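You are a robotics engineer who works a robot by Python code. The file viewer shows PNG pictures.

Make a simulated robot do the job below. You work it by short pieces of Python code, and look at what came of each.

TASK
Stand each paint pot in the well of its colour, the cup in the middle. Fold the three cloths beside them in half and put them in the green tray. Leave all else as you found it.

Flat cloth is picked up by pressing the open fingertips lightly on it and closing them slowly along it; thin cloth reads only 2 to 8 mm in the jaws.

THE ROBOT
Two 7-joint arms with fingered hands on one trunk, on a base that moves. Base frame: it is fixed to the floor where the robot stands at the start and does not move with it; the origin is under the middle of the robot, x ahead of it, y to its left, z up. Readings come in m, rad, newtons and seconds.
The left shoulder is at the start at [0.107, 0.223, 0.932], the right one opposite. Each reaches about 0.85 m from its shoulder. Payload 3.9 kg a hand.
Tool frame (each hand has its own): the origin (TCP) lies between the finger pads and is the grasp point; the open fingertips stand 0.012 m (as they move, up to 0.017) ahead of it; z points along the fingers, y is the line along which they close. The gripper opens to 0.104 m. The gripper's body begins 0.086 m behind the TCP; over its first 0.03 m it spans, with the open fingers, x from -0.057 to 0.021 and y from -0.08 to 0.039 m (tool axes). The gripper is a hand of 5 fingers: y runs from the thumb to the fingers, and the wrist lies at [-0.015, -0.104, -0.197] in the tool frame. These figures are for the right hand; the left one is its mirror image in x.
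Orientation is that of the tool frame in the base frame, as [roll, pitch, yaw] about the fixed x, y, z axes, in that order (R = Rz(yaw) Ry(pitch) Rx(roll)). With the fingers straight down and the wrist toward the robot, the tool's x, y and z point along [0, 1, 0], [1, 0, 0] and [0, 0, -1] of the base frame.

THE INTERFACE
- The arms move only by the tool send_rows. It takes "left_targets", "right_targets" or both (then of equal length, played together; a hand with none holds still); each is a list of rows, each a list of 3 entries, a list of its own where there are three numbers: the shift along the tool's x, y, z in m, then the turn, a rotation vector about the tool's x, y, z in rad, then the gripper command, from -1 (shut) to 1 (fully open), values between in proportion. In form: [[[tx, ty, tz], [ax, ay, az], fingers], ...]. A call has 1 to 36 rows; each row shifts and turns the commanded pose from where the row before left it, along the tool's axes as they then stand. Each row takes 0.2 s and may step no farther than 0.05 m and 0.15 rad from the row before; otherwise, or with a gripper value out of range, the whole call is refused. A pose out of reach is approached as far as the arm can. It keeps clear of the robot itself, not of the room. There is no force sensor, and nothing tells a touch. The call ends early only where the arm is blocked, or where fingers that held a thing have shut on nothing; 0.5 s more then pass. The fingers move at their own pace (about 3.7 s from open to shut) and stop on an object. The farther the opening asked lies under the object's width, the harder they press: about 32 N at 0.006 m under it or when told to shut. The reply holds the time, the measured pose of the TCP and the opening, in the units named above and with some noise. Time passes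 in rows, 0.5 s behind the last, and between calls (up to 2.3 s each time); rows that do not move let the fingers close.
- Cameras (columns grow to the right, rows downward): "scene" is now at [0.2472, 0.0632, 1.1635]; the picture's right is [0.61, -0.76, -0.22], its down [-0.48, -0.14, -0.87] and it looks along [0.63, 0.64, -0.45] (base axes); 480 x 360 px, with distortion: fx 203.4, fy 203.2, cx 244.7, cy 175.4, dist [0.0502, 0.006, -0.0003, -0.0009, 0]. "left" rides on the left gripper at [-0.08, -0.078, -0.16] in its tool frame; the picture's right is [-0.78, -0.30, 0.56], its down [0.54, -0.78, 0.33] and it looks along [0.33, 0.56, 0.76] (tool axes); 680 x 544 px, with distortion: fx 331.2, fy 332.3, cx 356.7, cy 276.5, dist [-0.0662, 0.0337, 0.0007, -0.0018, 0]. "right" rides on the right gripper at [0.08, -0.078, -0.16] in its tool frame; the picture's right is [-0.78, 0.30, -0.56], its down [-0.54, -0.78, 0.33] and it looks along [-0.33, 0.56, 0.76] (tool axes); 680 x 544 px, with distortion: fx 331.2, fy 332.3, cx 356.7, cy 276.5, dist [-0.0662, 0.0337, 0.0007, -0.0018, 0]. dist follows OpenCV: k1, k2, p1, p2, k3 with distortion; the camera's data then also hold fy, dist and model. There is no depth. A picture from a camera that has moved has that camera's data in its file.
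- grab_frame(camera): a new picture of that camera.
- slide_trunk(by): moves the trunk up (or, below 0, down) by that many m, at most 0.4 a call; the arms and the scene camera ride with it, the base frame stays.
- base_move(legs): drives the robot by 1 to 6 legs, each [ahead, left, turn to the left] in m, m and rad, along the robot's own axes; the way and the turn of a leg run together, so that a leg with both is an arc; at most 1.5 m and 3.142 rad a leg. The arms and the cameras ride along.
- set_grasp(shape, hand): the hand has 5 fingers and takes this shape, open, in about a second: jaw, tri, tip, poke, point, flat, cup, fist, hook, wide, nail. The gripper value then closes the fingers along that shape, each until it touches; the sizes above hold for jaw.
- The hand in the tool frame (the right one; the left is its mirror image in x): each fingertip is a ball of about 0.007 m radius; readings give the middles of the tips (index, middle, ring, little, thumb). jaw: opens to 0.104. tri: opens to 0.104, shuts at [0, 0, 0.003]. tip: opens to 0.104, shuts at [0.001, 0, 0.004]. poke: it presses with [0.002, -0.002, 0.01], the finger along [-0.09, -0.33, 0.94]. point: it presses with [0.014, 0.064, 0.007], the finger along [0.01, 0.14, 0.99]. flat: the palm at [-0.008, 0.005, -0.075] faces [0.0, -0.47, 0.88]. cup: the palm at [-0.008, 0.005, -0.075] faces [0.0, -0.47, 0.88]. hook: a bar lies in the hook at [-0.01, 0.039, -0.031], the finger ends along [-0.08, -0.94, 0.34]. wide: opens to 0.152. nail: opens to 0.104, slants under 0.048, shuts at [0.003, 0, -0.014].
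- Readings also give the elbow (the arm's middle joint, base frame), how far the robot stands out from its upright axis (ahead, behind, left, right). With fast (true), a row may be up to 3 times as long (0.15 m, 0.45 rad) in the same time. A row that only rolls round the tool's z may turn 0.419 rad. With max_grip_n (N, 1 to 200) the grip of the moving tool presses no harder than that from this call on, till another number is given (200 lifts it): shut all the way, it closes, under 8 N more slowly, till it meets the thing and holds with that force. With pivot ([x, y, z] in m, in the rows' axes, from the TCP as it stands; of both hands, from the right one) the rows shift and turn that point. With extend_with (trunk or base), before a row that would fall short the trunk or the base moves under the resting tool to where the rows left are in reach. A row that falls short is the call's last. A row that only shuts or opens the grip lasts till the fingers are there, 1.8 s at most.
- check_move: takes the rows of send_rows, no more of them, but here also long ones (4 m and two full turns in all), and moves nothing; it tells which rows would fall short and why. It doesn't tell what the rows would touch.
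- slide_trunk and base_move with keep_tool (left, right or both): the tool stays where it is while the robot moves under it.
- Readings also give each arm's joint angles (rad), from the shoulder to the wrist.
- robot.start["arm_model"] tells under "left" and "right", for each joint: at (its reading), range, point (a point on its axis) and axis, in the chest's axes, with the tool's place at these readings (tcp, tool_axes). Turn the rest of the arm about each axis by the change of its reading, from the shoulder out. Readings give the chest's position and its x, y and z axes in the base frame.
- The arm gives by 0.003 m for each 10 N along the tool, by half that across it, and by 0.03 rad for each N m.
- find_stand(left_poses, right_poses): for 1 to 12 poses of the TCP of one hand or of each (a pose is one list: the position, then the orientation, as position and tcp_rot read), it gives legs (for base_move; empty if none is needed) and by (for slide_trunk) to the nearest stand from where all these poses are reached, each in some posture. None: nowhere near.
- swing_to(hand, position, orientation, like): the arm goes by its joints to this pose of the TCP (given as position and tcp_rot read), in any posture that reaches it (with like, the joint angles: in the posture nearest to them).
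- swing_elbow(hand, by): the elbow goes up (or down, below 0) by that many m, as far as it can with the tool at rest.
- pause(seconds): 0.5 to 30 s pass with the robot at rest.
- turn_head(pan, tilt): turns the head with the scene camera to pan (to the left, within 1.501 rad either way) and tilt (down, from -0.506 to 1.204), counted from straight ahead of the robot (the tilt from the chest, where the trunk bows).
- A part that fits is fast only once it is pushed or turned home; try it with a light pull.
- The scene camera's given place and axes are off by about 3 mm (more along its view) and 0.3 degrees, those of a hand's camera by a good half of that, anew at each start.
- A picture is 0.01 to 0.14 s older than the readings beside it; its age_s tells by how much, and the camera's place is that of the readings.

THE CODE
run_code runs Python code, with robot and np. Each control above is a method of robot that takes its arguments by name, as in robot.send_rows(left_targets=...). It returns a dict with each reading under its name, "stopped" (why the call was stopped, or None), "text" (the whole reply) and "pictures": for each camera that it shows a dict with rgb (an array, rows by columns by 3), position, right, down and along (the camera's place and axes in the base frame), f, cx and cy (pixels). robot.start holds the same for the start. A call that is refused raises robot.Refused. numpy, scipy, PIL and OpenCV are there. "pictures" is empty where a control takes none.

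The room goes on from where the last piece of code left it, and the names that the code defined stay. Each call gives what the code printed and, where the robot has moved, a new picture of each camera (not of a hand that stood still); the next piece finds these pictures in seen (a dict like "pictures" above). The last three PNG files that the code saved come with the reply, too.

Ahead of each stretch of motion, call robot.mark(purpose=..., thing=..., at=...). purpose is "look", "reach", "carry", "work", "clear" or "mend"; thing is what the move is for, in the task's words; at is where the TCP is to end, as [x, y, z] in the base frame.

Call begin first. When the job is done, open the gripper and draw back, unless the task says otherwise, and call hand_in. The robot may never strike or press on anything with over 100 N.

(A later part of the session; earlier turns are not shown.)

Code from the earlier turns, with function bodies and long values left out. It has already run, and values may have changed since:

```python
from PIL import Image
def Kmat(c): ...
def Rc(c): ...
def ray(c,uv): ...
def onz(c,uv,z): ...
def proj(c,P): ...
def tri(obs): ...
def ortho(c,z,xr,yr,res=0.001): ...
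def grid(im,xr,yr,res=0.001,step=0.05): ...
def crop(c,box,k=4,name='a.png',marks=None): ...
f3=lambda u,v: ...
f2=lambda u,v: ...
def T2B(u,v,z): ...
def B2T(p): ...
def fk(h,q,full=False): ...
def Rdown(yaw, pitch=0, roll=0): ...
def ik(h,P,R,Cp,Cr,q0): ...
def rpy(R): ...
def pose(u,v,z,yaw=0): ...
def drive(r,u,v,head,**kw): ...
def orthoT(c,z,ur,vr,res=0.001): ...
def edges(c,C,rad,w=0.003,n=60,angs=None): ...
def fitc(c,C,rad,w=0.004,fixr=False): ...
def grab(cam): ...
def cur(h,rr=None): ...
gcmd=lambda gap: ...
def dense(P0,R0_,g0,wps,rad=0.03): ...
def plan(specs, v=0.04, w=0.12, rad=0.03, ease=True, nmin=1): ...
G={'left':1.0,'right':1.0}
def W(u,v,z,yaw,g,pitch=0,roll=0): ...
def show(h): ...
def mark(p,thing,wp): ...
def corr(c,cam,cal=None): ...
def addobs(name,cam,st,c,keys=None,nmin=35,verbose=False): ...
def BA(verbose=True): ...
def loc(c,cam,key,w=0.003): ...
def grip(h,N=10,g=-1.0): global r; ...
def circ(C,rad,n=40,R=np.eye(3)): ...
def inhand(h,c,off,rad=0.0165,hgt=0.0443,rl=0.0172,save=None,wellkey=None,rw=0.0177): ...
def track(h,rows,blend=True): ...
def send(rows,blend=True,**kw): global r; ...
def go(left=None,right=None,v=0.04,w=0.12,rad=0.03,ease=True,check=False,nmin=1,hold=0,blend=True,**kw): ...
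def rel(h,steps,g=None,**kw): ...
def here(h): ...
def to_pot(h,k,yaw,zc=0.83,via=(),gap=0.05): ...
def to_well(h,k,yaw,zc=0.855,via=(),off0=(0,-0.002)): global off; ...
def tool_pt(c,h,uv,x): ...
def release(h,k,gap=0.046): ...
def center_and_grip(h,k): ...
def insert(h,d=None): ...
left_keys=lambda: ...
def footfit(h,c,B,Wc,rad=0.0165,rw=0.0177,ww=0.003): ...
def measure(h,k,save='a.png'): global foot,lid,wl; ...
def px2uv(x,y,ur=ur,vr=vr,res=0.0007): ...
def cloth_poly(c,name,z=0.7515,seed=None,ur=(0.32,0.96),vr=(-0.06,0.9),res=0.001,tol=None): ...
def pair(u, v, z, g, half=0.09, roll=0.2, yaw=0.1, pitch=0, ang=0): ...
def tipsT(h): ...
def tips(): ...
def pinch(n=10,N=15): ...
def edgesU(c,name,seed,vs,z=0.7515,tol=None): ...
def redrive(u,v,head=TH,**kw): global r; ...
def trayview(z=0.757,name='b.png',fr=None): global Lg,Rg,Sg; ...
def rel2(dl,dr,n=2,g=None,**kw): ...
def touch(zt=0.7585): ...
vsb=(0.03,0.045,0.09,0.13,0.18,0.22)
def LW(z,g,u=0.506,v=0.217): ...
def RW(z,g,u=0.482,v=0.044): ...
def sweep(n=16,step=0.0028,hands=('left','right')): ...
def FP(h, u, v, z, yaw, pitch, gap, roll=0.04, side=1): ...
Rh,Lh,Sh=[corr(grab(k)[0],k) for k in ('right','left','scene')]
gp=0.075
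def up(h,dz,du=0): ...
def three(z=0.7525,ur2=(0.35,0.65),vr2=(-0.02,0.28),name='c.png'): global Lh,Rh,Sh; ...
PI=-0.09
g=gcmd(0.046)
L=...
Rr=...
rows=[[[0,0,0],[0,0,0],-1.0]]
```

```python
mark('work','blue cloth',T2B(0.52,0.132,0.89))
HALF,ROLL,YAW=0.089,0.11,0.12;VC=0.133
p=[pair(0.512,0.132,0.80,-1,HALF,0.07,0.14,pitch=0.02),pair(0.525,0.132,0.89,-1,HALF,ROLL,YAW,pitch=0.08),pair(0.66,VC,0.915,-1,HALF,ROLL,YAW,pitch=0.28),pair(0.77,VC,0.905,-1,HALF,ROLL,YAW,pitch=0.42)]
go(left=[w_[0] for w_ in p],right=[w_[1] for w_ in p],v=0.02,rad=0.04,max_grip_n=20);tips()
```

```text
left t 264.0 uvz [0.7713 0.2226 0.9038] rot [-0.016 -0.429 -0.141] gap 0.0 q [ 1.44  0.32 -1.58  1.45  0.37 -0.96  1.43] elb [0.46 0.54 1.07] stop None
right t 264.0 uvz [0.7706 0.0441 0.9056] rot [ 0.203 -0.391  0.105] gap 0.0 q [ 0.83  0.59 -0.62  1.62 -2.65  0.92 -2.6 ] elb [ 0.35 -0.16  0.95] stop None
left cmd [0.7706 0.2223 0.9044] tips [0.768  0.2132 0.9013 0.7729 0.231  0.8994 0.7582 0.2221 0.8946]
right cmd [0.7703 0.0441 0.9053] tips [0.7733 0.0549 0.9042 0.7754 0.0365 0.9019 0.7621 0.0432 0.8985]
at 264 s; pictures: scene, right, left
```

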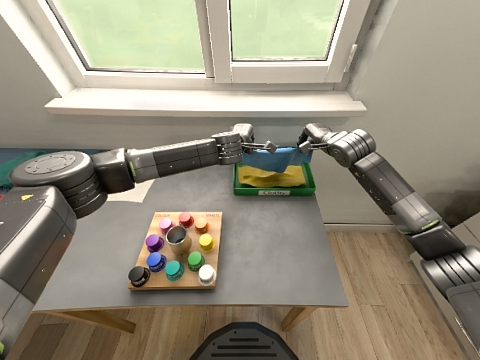

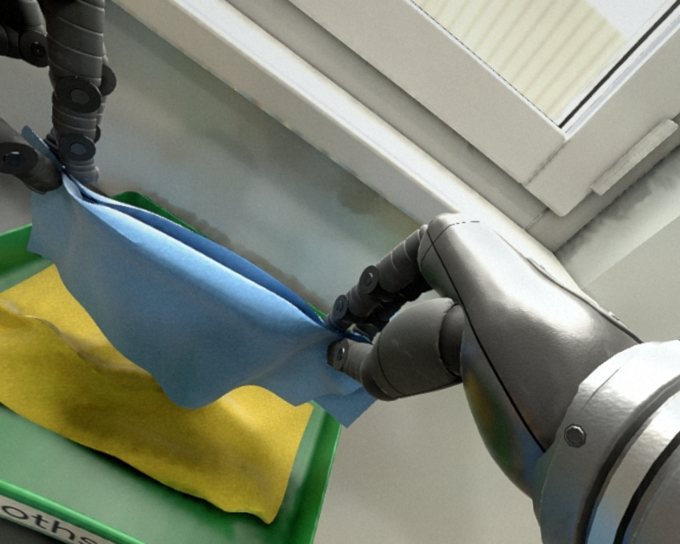

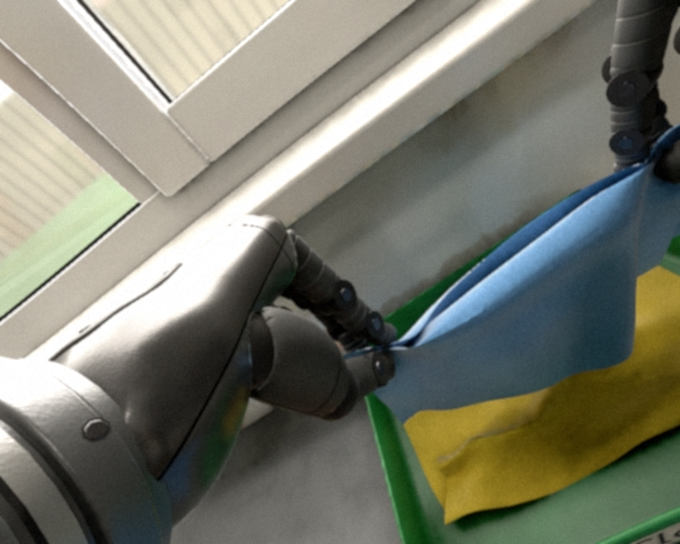

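```python
Rg,Lg,Sg=corr(seen['right'],'right'),corr(seen['left'],'left'),corr(seen['scene'],'scene')
for n,ob in (('bulge',[(Rg,(190,408)),(Lg,(631,358))]),('near left',[(Rg,(28,251)),(Lg,(401,423))])):
    P_,e_=tri(ob);print(n,B2T(P_),e_)
crop(Sg,(225,130,325,205),10,'a.png')
mark('carry','blue cloth',T2B(0.755,VC,0.785))
p=[pair(0.825,VC,0.895,-1,HALF,ROLL,YAW,pitch=0.52),pair(0.855,VC,0.868,-1,HALF,ROLL,YAW,pitch=0.58),pair(0.84,VC,0.845,-1,HALF,ROLL,YAW,pitch=0.58),pair(0.755,VC,0.787,-1,HALF,ROLL,YAW,pitch=0.5)]
ok=go(left=[w_[0] for w_ in p],right=[w_[1] for w_ in p],v=0.012,rad=0.012,check=True)
```

```text
bulge [0.7421 0.0975 0.8049] [3.3, 3.6]
near left [0.7818 0.2492 0.8056] [0.4, 0.4]
20 every row is in reach
left
at 264 s; pictures: scene, a.png
```

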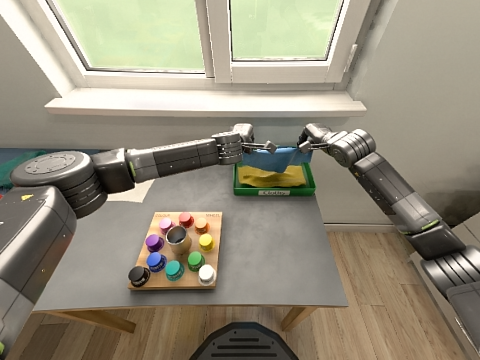

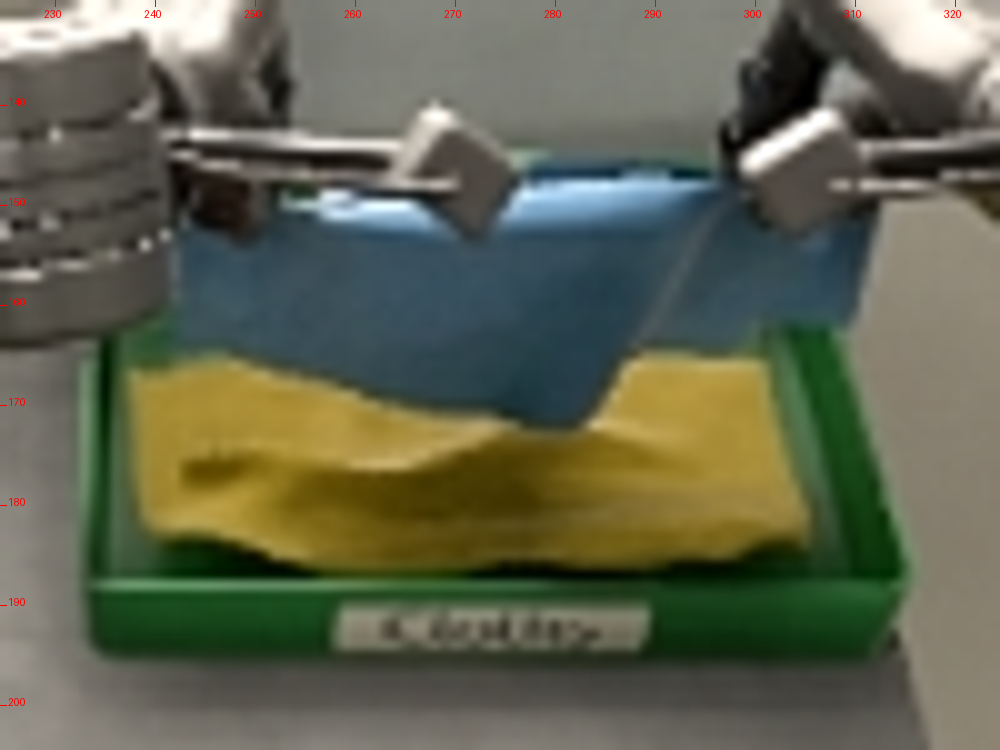

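```python
VC=0.142
p=[pair(0.825,VC,0.895,-1,HALF,ROLL,YAW,pitch=0.52),pair(0.855,VC,0.868,-1,HALF,ROLL,YAW,pitch=0.58),pair(0.84,VC,0.848,-1,HALF,ROLL,YAW,pitch=0.58),pair(0.757,VC,0.787,-1,HALF,ROLL,YAW,pitch=0.5)]
go(left=[w_[0] for w_ in p],right=[w_[1] for w_ in p],v=0.012,rad=0.012)
Rk,Lk=grab('right')[0],grab('left')[0]
Image.fromarray(np.hstack([Lk['rgb'],Rk['rgb']])).save('a.png')
mark('clear','blue cloth',T2B(0.70,VC,0.86))
g=gcmd(0.026);rows=[[[0,0,0],[0,0,0],g]]
send({'left_targets':rows,'right_targets':rows},False)
p=[pair(0.752,VC,0.815,g,HALF,ROLL,YAW,pitch=0.5),pair(0.715,VC,0.865,g,HALF,ROLL,YAW,pitch=0.3)]
go(left=[w_[0] for w_ in p],right=[w_[1] for w_ in p],v=0.015,rad=0.015)
trayview(0.765)
```

```text
left t 268.9 uvz [0.7569 0.2316 0.7868] rot [ 0.003 -0.517 -0.142] gap 0.0 q [ 1.15  0.31 -1.58  1.35 -0.09 -0.85  1.65] elb [0.43 0.54 0.99] stop None
right t 268.9 uvz [0.7575 0.0527 0.7876] rot [ 0.222 -0.468  0.094] gap 0.0 q [ 0.5   0.4  -0.42  1.51 -2.86  0.62 -2.77] elb [ 0.29 -0.1   0.87] stop None
left t 270.3 uvz [0.7569 0.2315 0.787 ] rot [ 0.003 -0.517 -0.142] gap 0.0272 q [ 1.15  0.31 -1.58  1.35 -0.09 -0.85  1.65] elb [0.43 0.54 0.99] stop None
right t 270.3 uvz [0.7575 0.0525 0.7875] rot [ 0.222 -0.468  0.094] gap 0.0265 q [ 0.51  0.4  -0.42  1.51 -2.86  0.62 -2.77] elb [ 0.29 -0.1   0.87] stop None
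left t 272.3 uvz [0.715  0.2311 0.8649] rot [-0.043 -0.318 -0.129] gap 0.0272 q [ 1.36  0.38 -1.57  1.61  0.4  -1.07  1.43] elb [0.44 0.56 1.05] stop None
right t 272.3 uvz [0.7143 0.0531 0.8654] rot [ 0.169 -0.273  0.112] gap 0.0265 q [ 0.7   0.61 -0.6   1.77 -2.67  1.06 -2.56] elb [ 0.32 -0.16  0.93] stop None
at 272 s; pictures: scene, right, left, a.png, b.png
```

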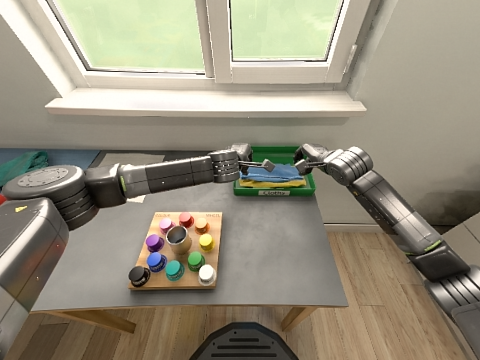

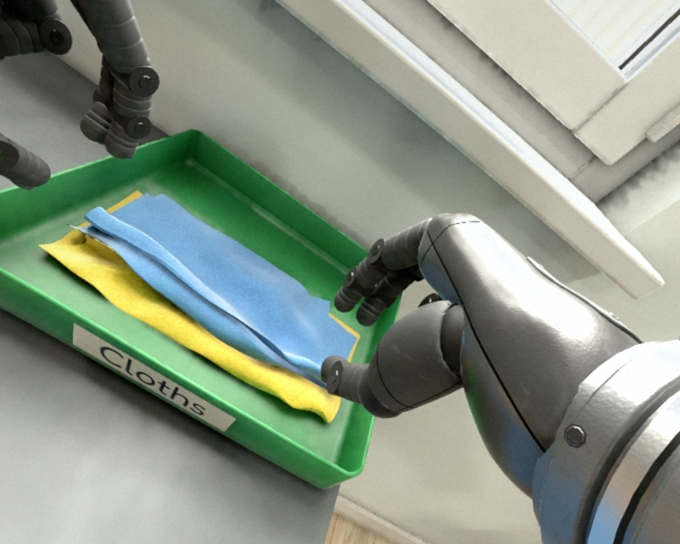

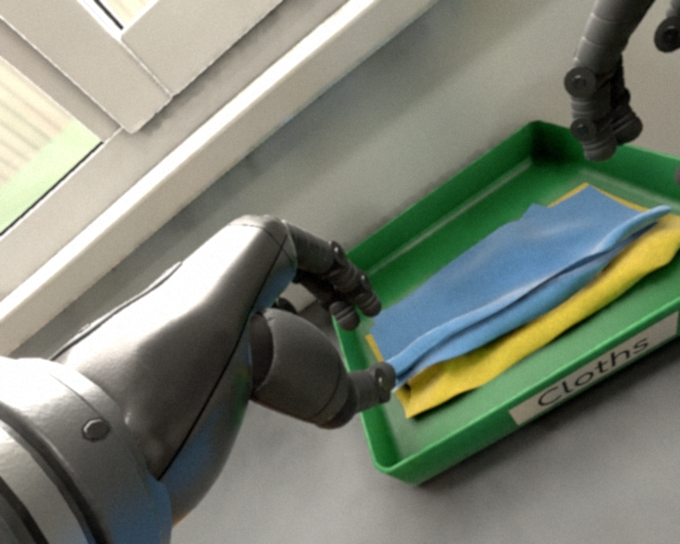

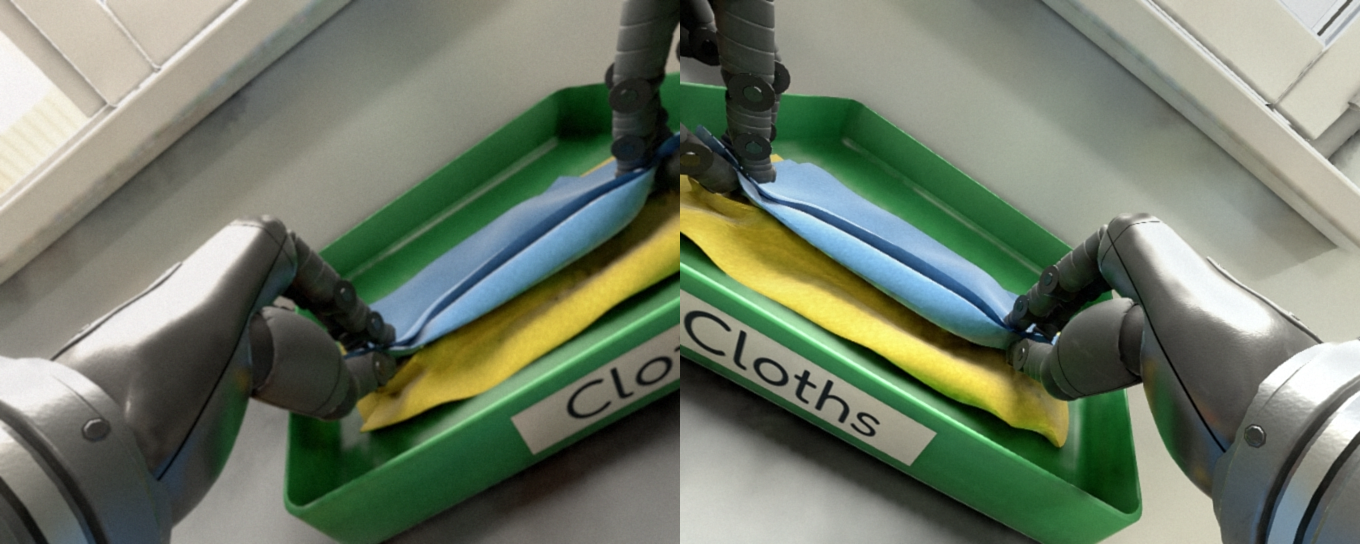

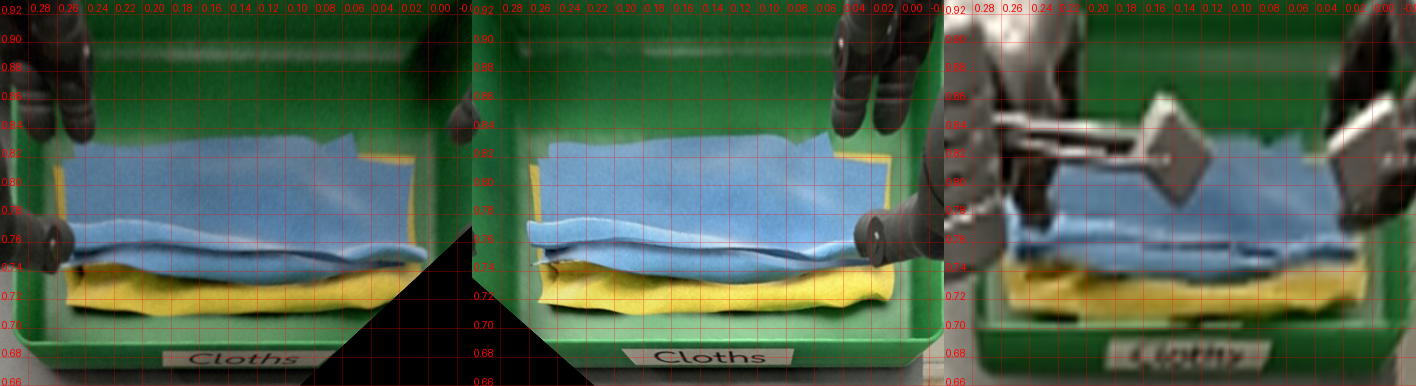

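```python
def avg(cam,n=4):
    cs=[grab(cam)[0] for _ in range(n)];c=dict(cs[-1]);c['rgb']=np.mean([x['rgb'] for x in cs],0).round().astype('uint8')
    c['position']=np.mean([x['position'] for x in cs],0);c.pop('spl',None);return corr(c,cam)
Rm,Lm,Sm=avg('right'),avg('left'),avg('scene')
crop(Rm,(30,170,370,430),4,'a.png');crop(Lm,(350,160,680,430),4,'b.png')
print(B2T(Rm['position']),B2T(Lm['position']))
```

```text
[0.5827 0.0992 1.0029] [0.5886 0.1846 1.0012]
at 272 s; pictures: a.png, b.png
```

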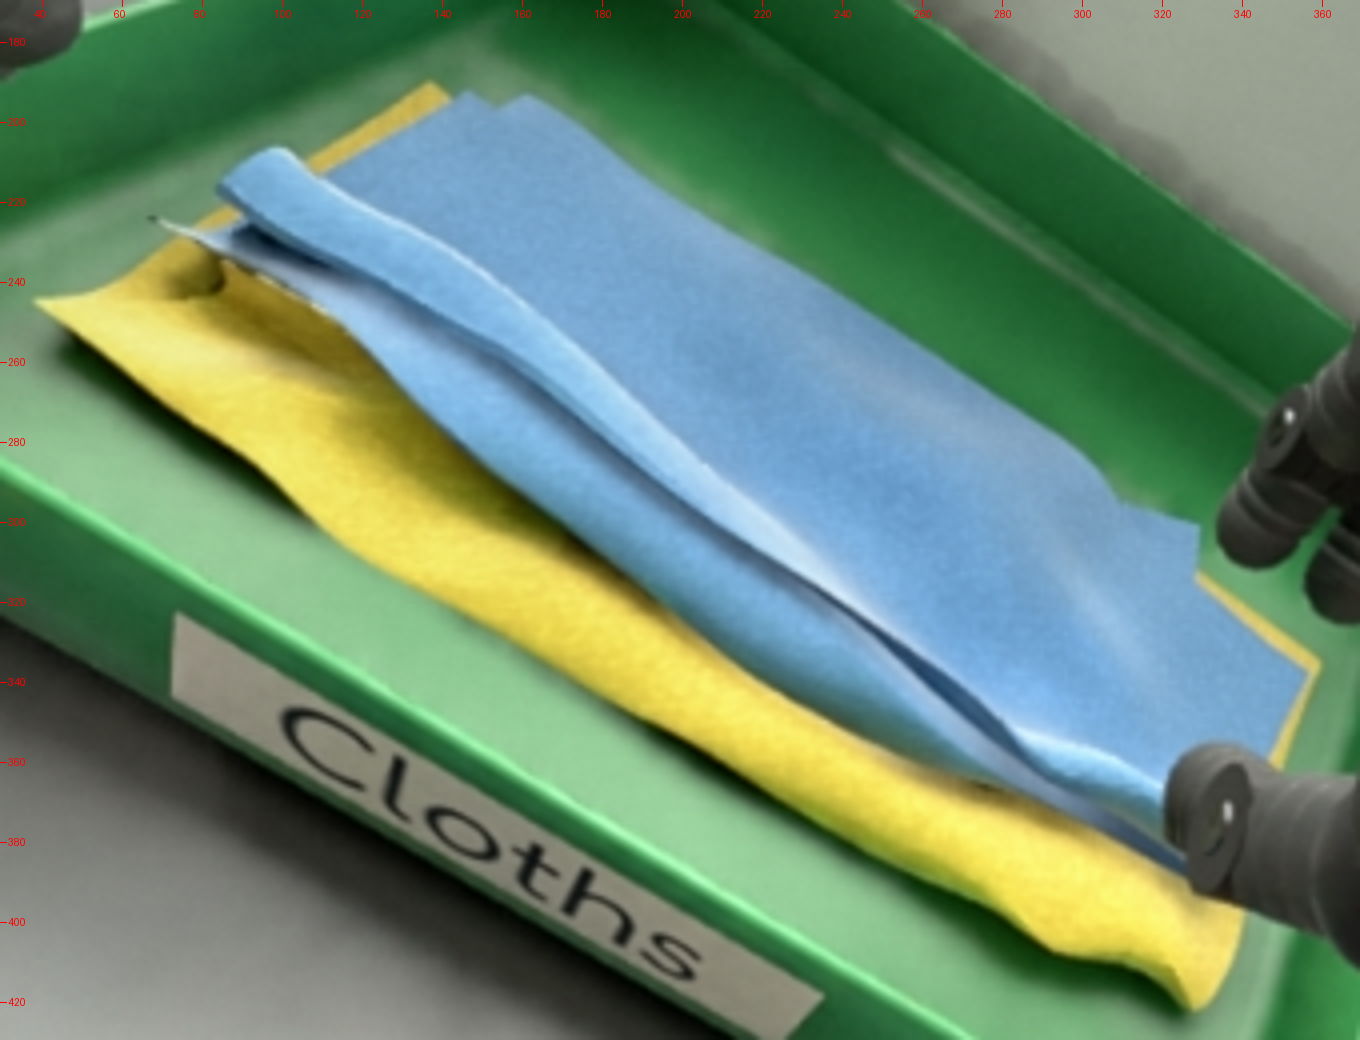

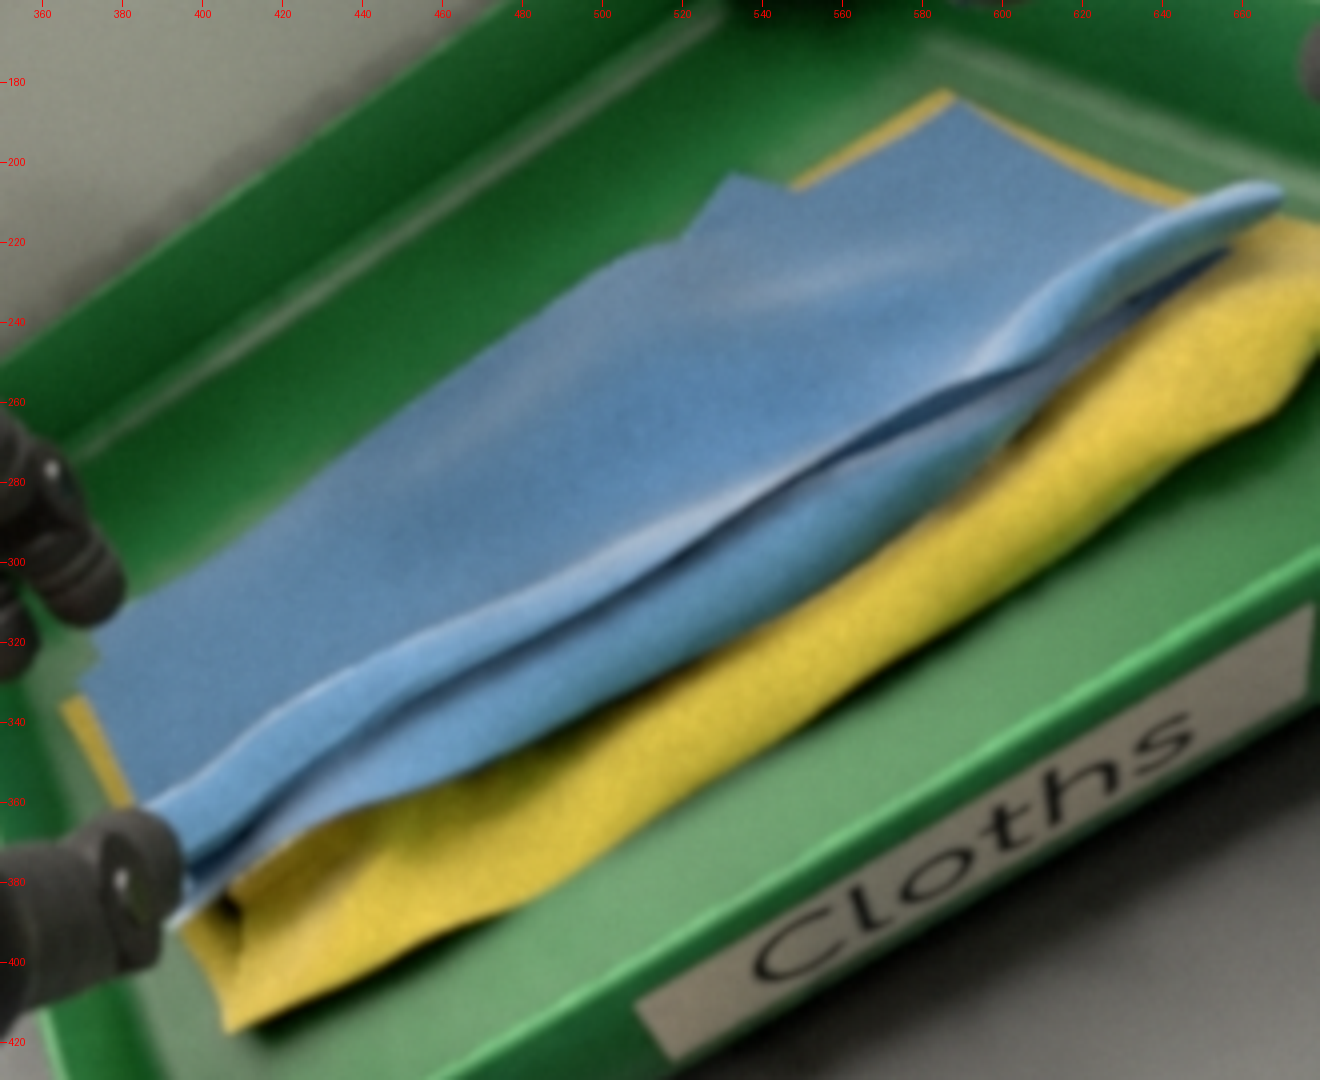

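```python
for n,ob in (('near crest left end',[(Rm,(67,223.5)),(Lm,(392,392))]),('crest kink',[(Rm,(117,250)),(Lm,(440,362))]),('twist',[(Rm,(285,357)),(Lm,(594,253))]),
  ('yellow fold left',[(Rm,(38,244.5)),(Lm,(406.5,417))]),('yellow BL',[(Rm,(137,189.5)),(Lm,(364.5,336.5))]),('blue BL',[(Rm,(146.5,192)),(Lm,(369,331))]),('blue BR',[(Rm,(357,338)),(Lm,(589.5,184.5))]),('lower BR',[(Rm,(329,300)),(Lm,(532.5,202))]),('yellow wrinkle',[(Rm,(85,235)),(Lm,(406,383))])):
    P_,e_=tri(ob);print(n,B2T(P_),e_)
def onv(c,uv,v): d=B2T(ray(c,uv));o_=B2T(c['position']);return o_+d*(v-o_[1])/d[1]
for v_ in (0.25,0.255): print('far hump left',onv(Rm,(83,216),v_),onv(Rm,(99,206),v_))
for v_ in (0.012,0.017): print('far hump right',onv(Lm,(670,209),v_),onv(Lm,(662,205),v_),'near',onv(Lm,(657,222),v_))
crop(Sm,(232,150,320,198),14,'a.png')
```

```text
near crest left end [0.7403 0.2555 0.7708] [1.0, 0.8]
crest kink [0.7277 0.207  0.7925] [2.9, 2.6]
twist [0.748  0.0655 0.7692] [0.8, 0.9]
yellow fold left [0.7172 0.253  0.7669] [0.6, 0.5]
yellow BL [0.8224 0.2659 0.7566] [0.8, 0.8]
blue BL [0.8265 0.2595 0.7561] [1.3, 1.2]
blue BR [0.8193 0.0075 0.7608] [0.3, 0.4]
lower BR [0.8393 0.0526 0.7643] [0.3, 0.4]
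yellow wrinkle [0.7415 0.2421 0.7692] [0.7, 0.7]
far hump left [0.7479 0.25   0.7792] [0.7615 0.25   0.782 ]
far hump left [0.7534 0.255  0.7718] [0.7674 0.255  0.7747]
far hump right [0.7405 0.012  0.7767] [0.7462 0.012  0.7775] near [0.7494 0.012  0.7581]
far hump right [0.7361 0.017  0.7832] [0.7417 0.017  0.784 ] near [0.7448 0.017  0.7652]
at 272 s; pictures: a.png
```

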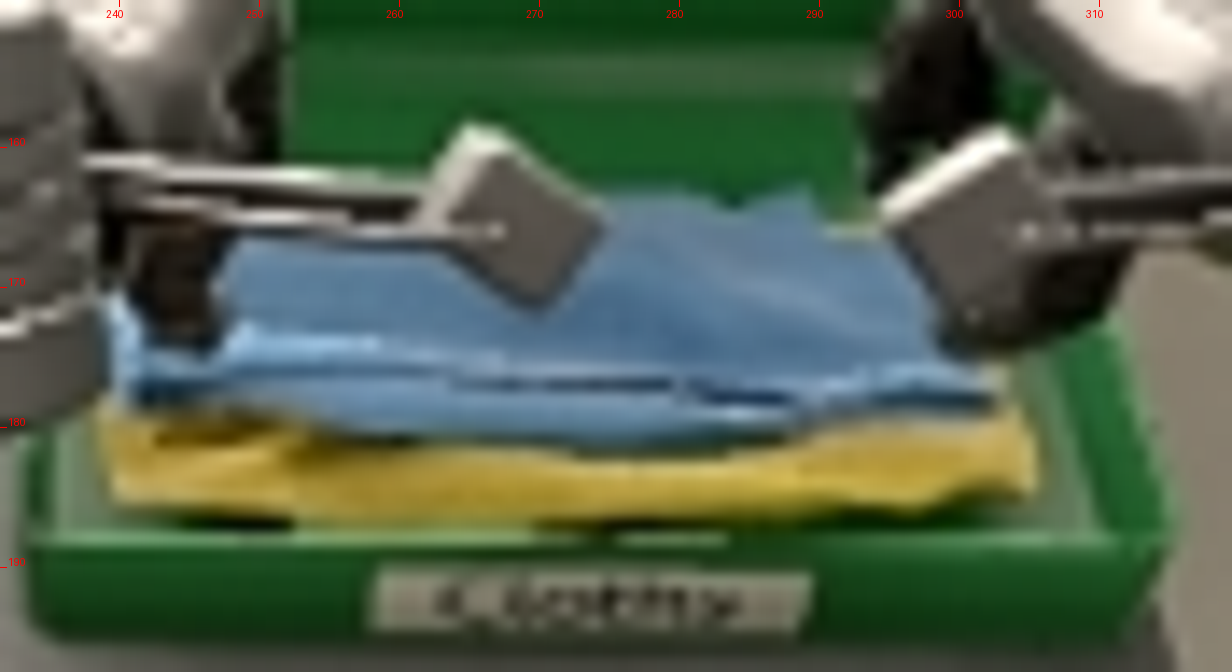

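```python
P,R=cur('left')
for uv,x_ in (((53,38),0.018),((143,82),-0.016)):
    o_=R.T@(Rm['position']-P);d=R.T@ray(Rm,uv);print(o_+d*(x_-o_[0])/d[0])
g=gcmd(0.034);G['left']=G['right']=g
mark('mend','blue cloth',T2B(0.752,0.134,0.775))
L=[W(0.757,0.219,0.815,-0.14,g,0.03,-0.09),W(0.757,0.219,0.7755,-0.14,g,0.0,-0.09)]
Rr=[W(0.746,0.048,0.815,0.14,g,0.03,0.09),W(0.746,0.048,0.7745,0.14,g,0.0,0.09)]
print(np.linalg.norm(Rr[1][0]+Rr[1][1]@[0.08,-0.078,-0.16]-L[1][0]-L[1][1]@[-0.08,-0.078,-0.16]))
go(left=L,right=Rr,v=0.015,rad=0.015,blend=False);tips()
```

```text
[ 0.018   0.0234 -0.0364]
[-0.016   0.0381 -0.0315]
0.06440926595159885
left t 274.5 uvz [0.7572 0.2191 0.7752] rot [-0.09  -0.015 -0.144] gap 0.0338 q [ 1.32  0.14 -1.57  1.01  0.84 -0.88  1.  ] elb [0.46 0.49 1.04] stop None
right t 274.5 uvz [0.7459 0.048  0.7743] rot [0.087 0.017 0.142] gap 0.0333 q [ 0.95  0.54 -0.9   1.31 -2.4   1.01 -2.66] elb [ 0.38 -0.14  0.96] stop None
left cmd [0.757  0.219  0.7755] tips [0.7801 0.2076 0.7716 0.7828 0.2239 0.7712 0.7325 0.2221 0.7726]
right cmd [0.746  0.048  0.7745] tips [0.7676 0.061  0.7713 0.7713 0.0436 0.7698 0.7214 0.0447 0.7721]
at 275 s; pictures: scene, right, left
```

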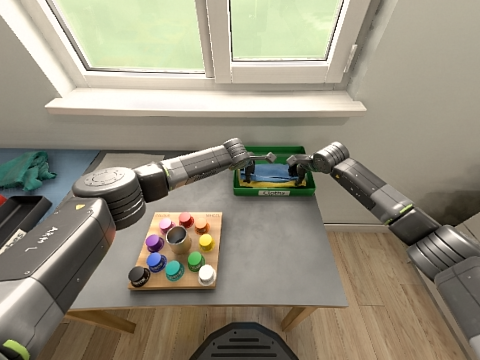

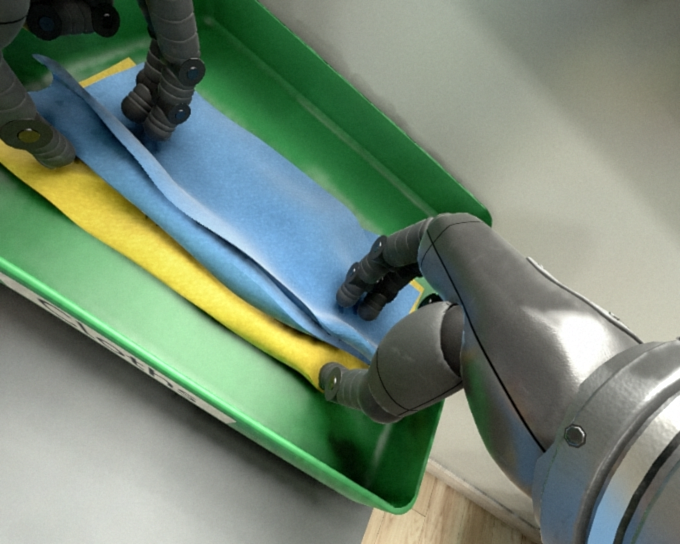

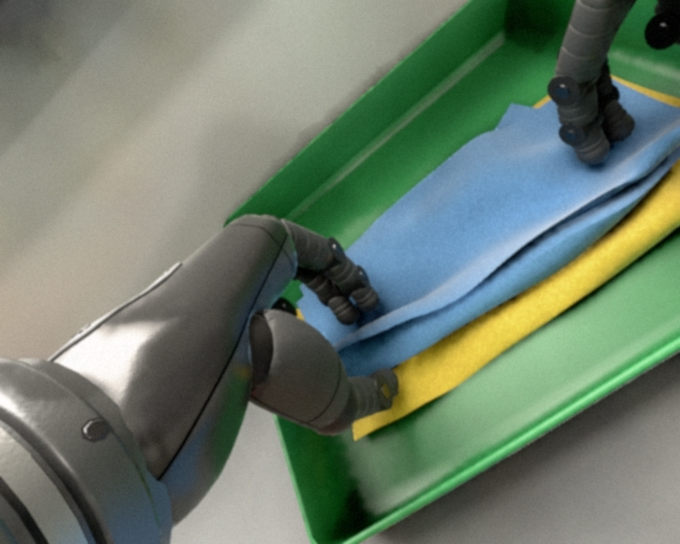

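```python
rel2((0,0,0),(0.003,-0.011,-0.001),n=2)
rows=[[[0,0,0],[0,0,0],-1.0]]
send({'left_targets':rows,'right_targets':rows},False,max_grip_n=7.5);tips()
Rk,Lk=grab('right')[0],grab('left')[0]
crop(Rk,(0,30,420,430),3,'a.png');crop(Lk,(300,60,680,450),3,'b.png')
```

```text
left t 275.5 uvz [0.7571 0.2188 0.7754] rot [-0.09  -0.018 -0.144] gap 0.0338 q [ 1.32  0.14 -1.57  1.01  0.84 -0.88  1.  ] elb [0.46 0.49 1.04] stop None
right t 275.5 uvz [0.7493 0.0364 0.7735] rot [0.089 0.019 0.142] gap 0.0333 q [ 0.95  0.56 -0.9   1.28 -2.38  1.   -2.69] elb [ 0.38 -0.14  0.97] stop None
left t 278.2 uvz [0.757  0.2187 0.7759] rot [-0.09  -0.018 -0.143] gap 0.0 q [ 1.32  0.14 -1.57  1.01  0.84 -0.88  1.  ] elb [0.46 0.49 1.04] stop None
right t 278.2 uvz [0.7491 0.0367 0.7739] rot [0.089 0.019 0.142] gap 0.0 q [ 0.95  0.55 -0.9   1.28 -2.38  1.   -2.69] elb [ 0.38 -0.14  0.97] stop None
left cmd [0.757  0.219  0.7755] tips [0.7569 0.2091 0.7734 0.7616 0.2265 0.7698 0.7452 0.2196 0.7709]
right cmd [0.749  0.037  0.7735] tips [0.7509 0.0472 0.7704 0.7554 0.0288 0.7685 0.7389 0.037  0.7689]
at 278 s; pictures: scene, right, left, a.png, b.png
```

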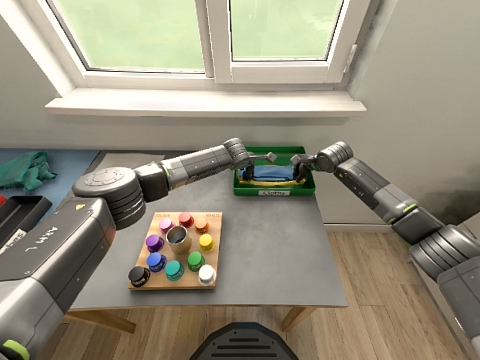

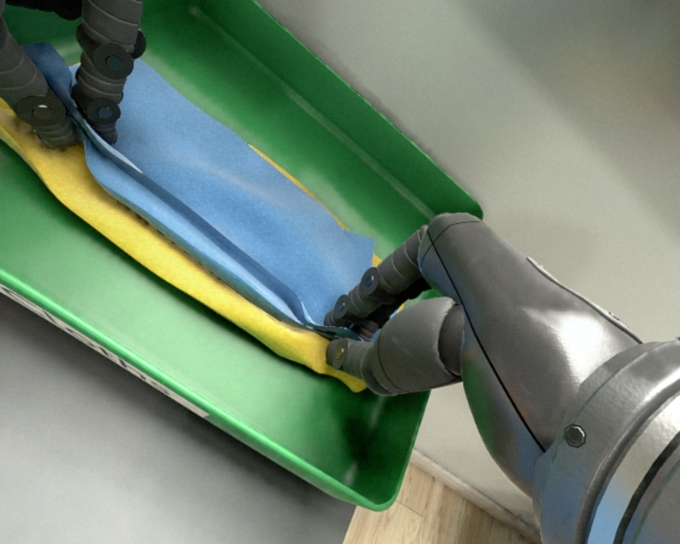

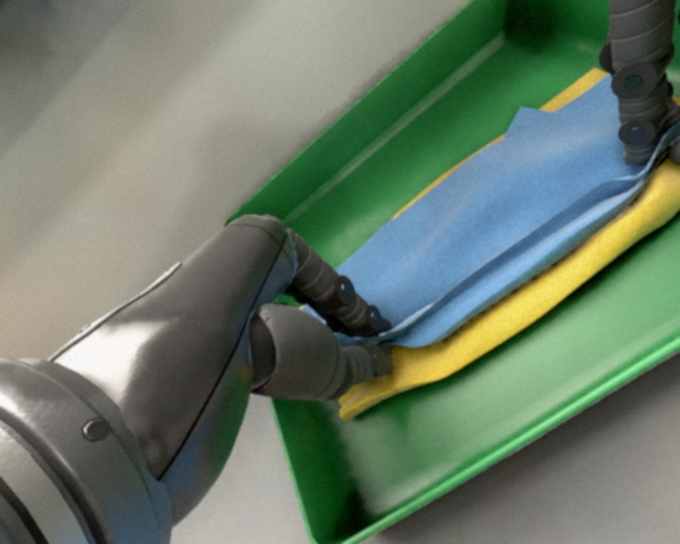

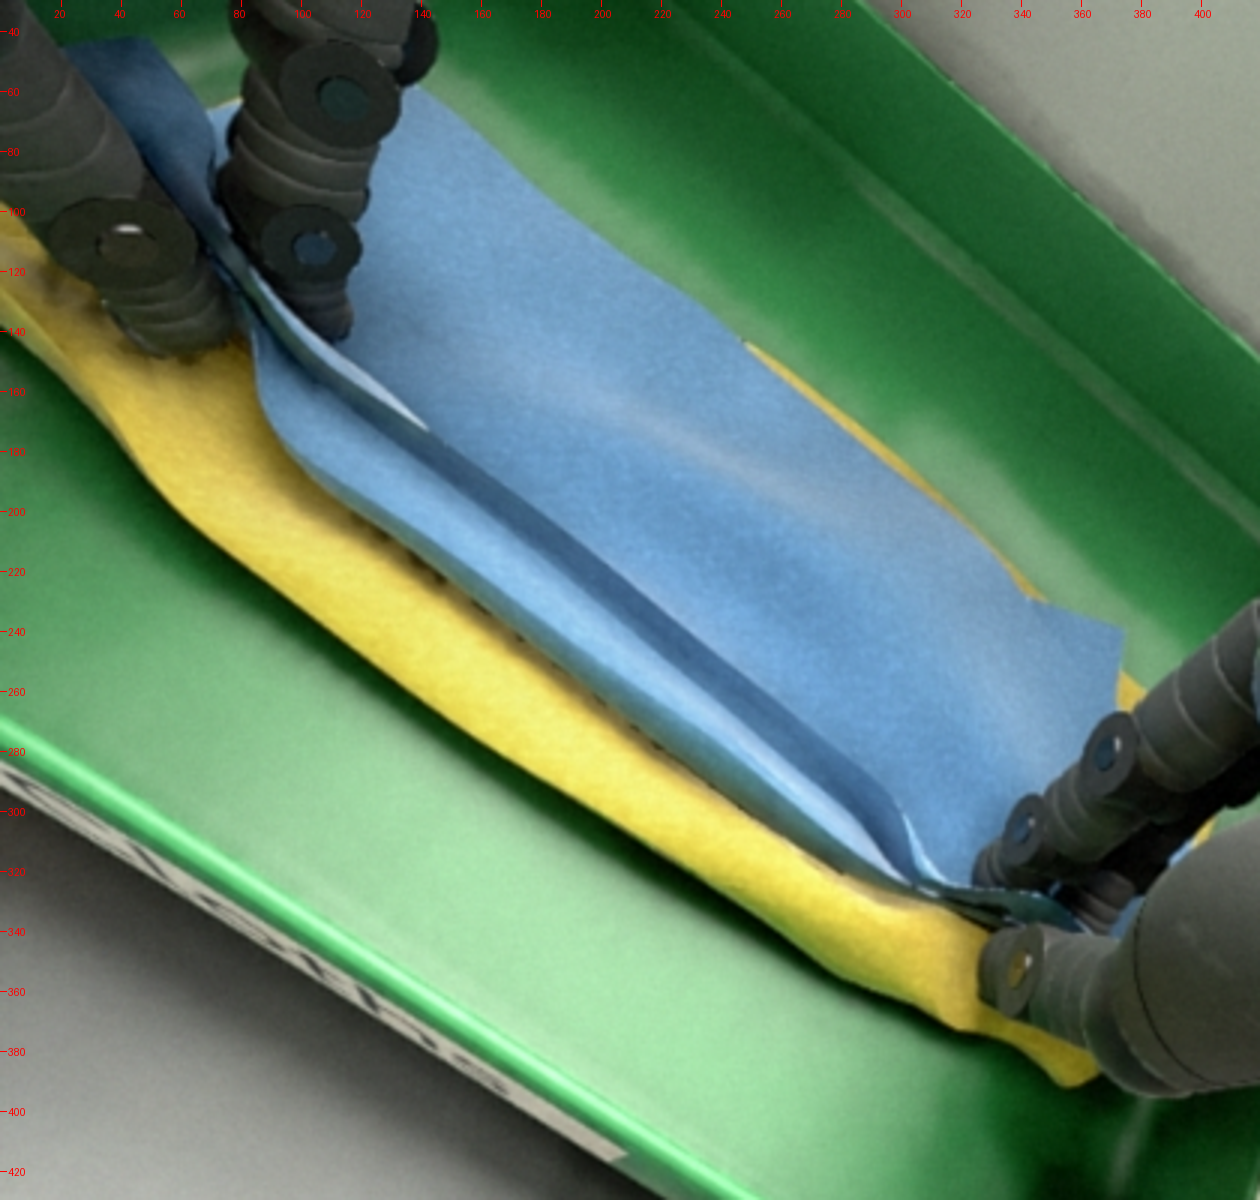

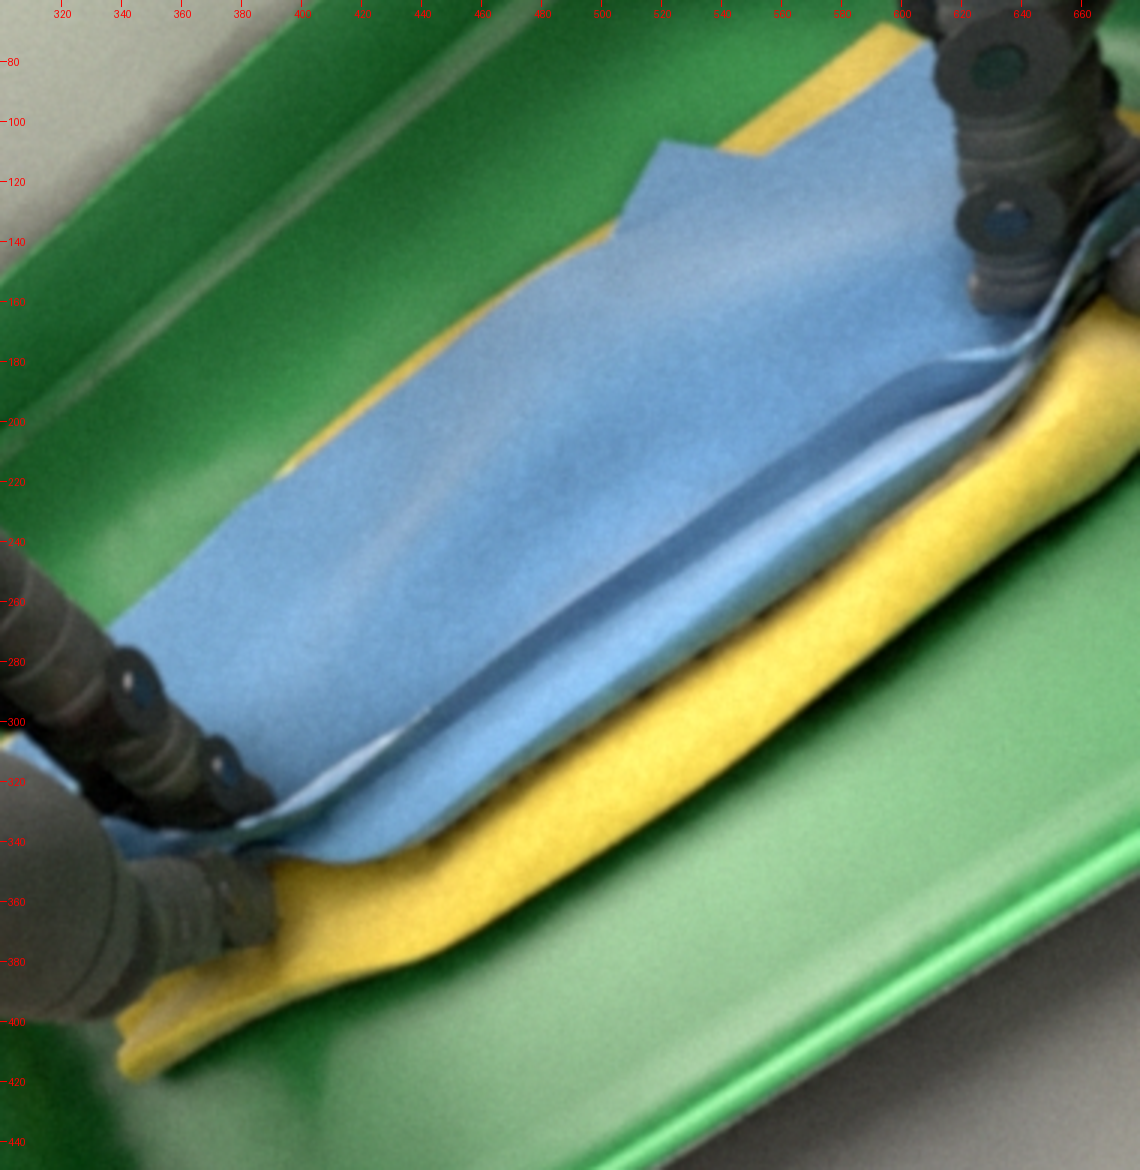

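```python
mark('mend','blue cloth',T2B(0.755,0.128,0.815))
rel2((0,0.001,0.04),(0.003,-0.001,0.041),n=5,max_grip_n=20);tips()
```

```text
left t 279.8 uvz [0.7574 0.2194 0.8154] rot [-0.09  -0.018 -0.143] gap 0.0 q [ 1.38  0.17 -1.53  1.09  0.87 -0.96  0.99] elb [0.46 0.5  1.06] stop None
right t 279.8 uvz [0.7527 0.0359 0.8145] rot [0.089 0.019 0.142] gap 0.0 q [ 1.01  0.57 -0.89  1.33 -2.34  1.08 -2.68] elb [ 0.38 -0.15  0.98] stop None
left cmd [0.757  0.22   0.8155] tips [0.7572 0.2092 0.8121 0.7611 0.2258 0.8097 0.7456 0.2193 0.8105]
right cmd [0.752  0.036  0.8145] tips [0.7545 0.0463 0.811  0.7581 0.0263 0.8087 0.7412 0.0347 0.8104]
at 280 s; pictures: scene, right, left
```

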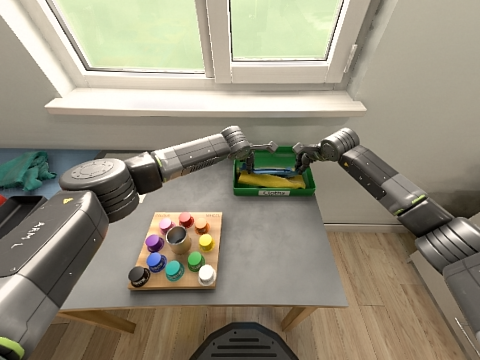

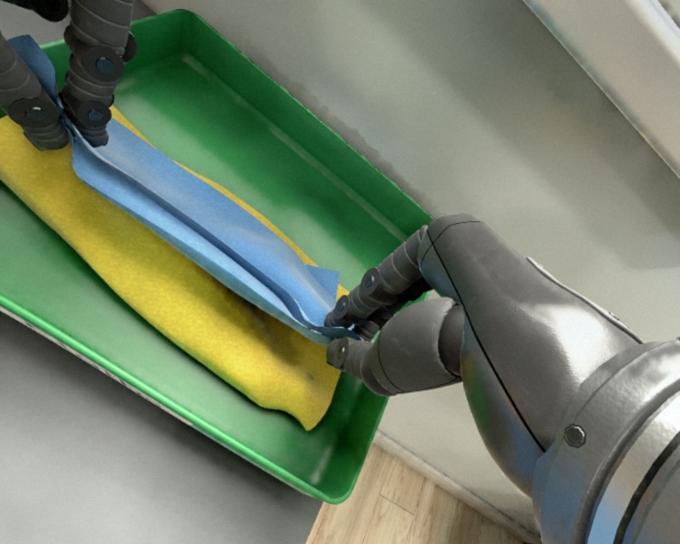

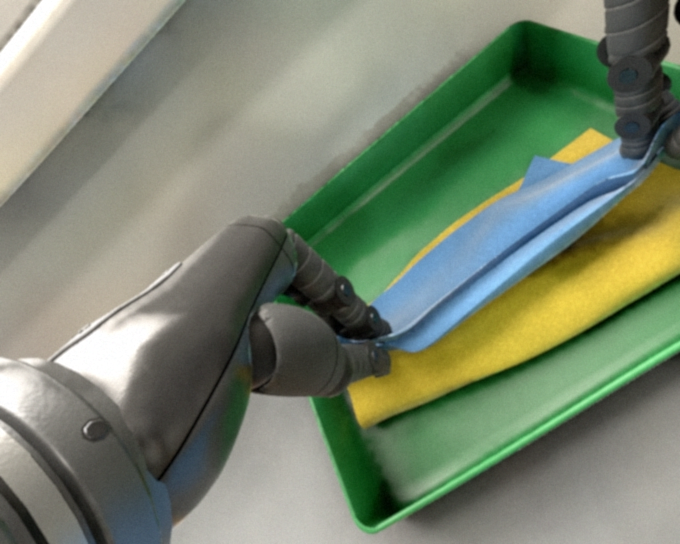

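```python
HALF,ROLL,YAW=0.093,0.07,0.13;VC=0.13
mark('mend','blue cloth',T2B(0.46,VC,0.89))
p=[pair(0.76,0.128,0.86,-1,HALF,0.08,0.14),pair(0.745,VC,0.925,-1,HALF,ROLL,YAW),pair(0.6,VC,0.925,-1,HALF,ROLL,YAW),pair(0.475,VC,0.895,-1,HALF,ROLL,YAW)]
go(left=[w_[0] for w_ in p],right=[w_[1] for w_ in p],v=0.024,rad=0.035);tips()
Rk,Lk,Sk=[corr(grab(k)[0],k) for k in ('right','left','scene')]
crop(Sk,(225,200,345,280),10,'a.png')
```

```text
left t 285.7 uvz [0.476  0.2219 0.8956] rot [-0.07  -0.021 -0.133] gap 0.0 q [ 1.47  0.36 -1.6   2.27  0.74 -1.66  1.75] elb [0.45 0.56 1.08] stop None
right t 285.7 uvz [0.4765 0.0371 0.8958] rot [0.069 0.013 0.13 ] gap 0.0 q [ 0.72  1.11 -0.77  2.51 -2.37  1.45 -2.07] elb [ 0.26 -0.27  1.02] stop None
left cmd [0.4752 0.2228 0.8951] tips [0.4765 0.2135 0.8921 0.4789 0.2302 0.8913 0.4646 0.2241 0.8903]
right cmd [0.4753 0.037  0.8952] tips [0.4784 0.0474 0.8921 0.4818 0.0273 0.8903 0.465  0.036  0.8917]
at 287 s; pictures: scene, right, left, a.png
```

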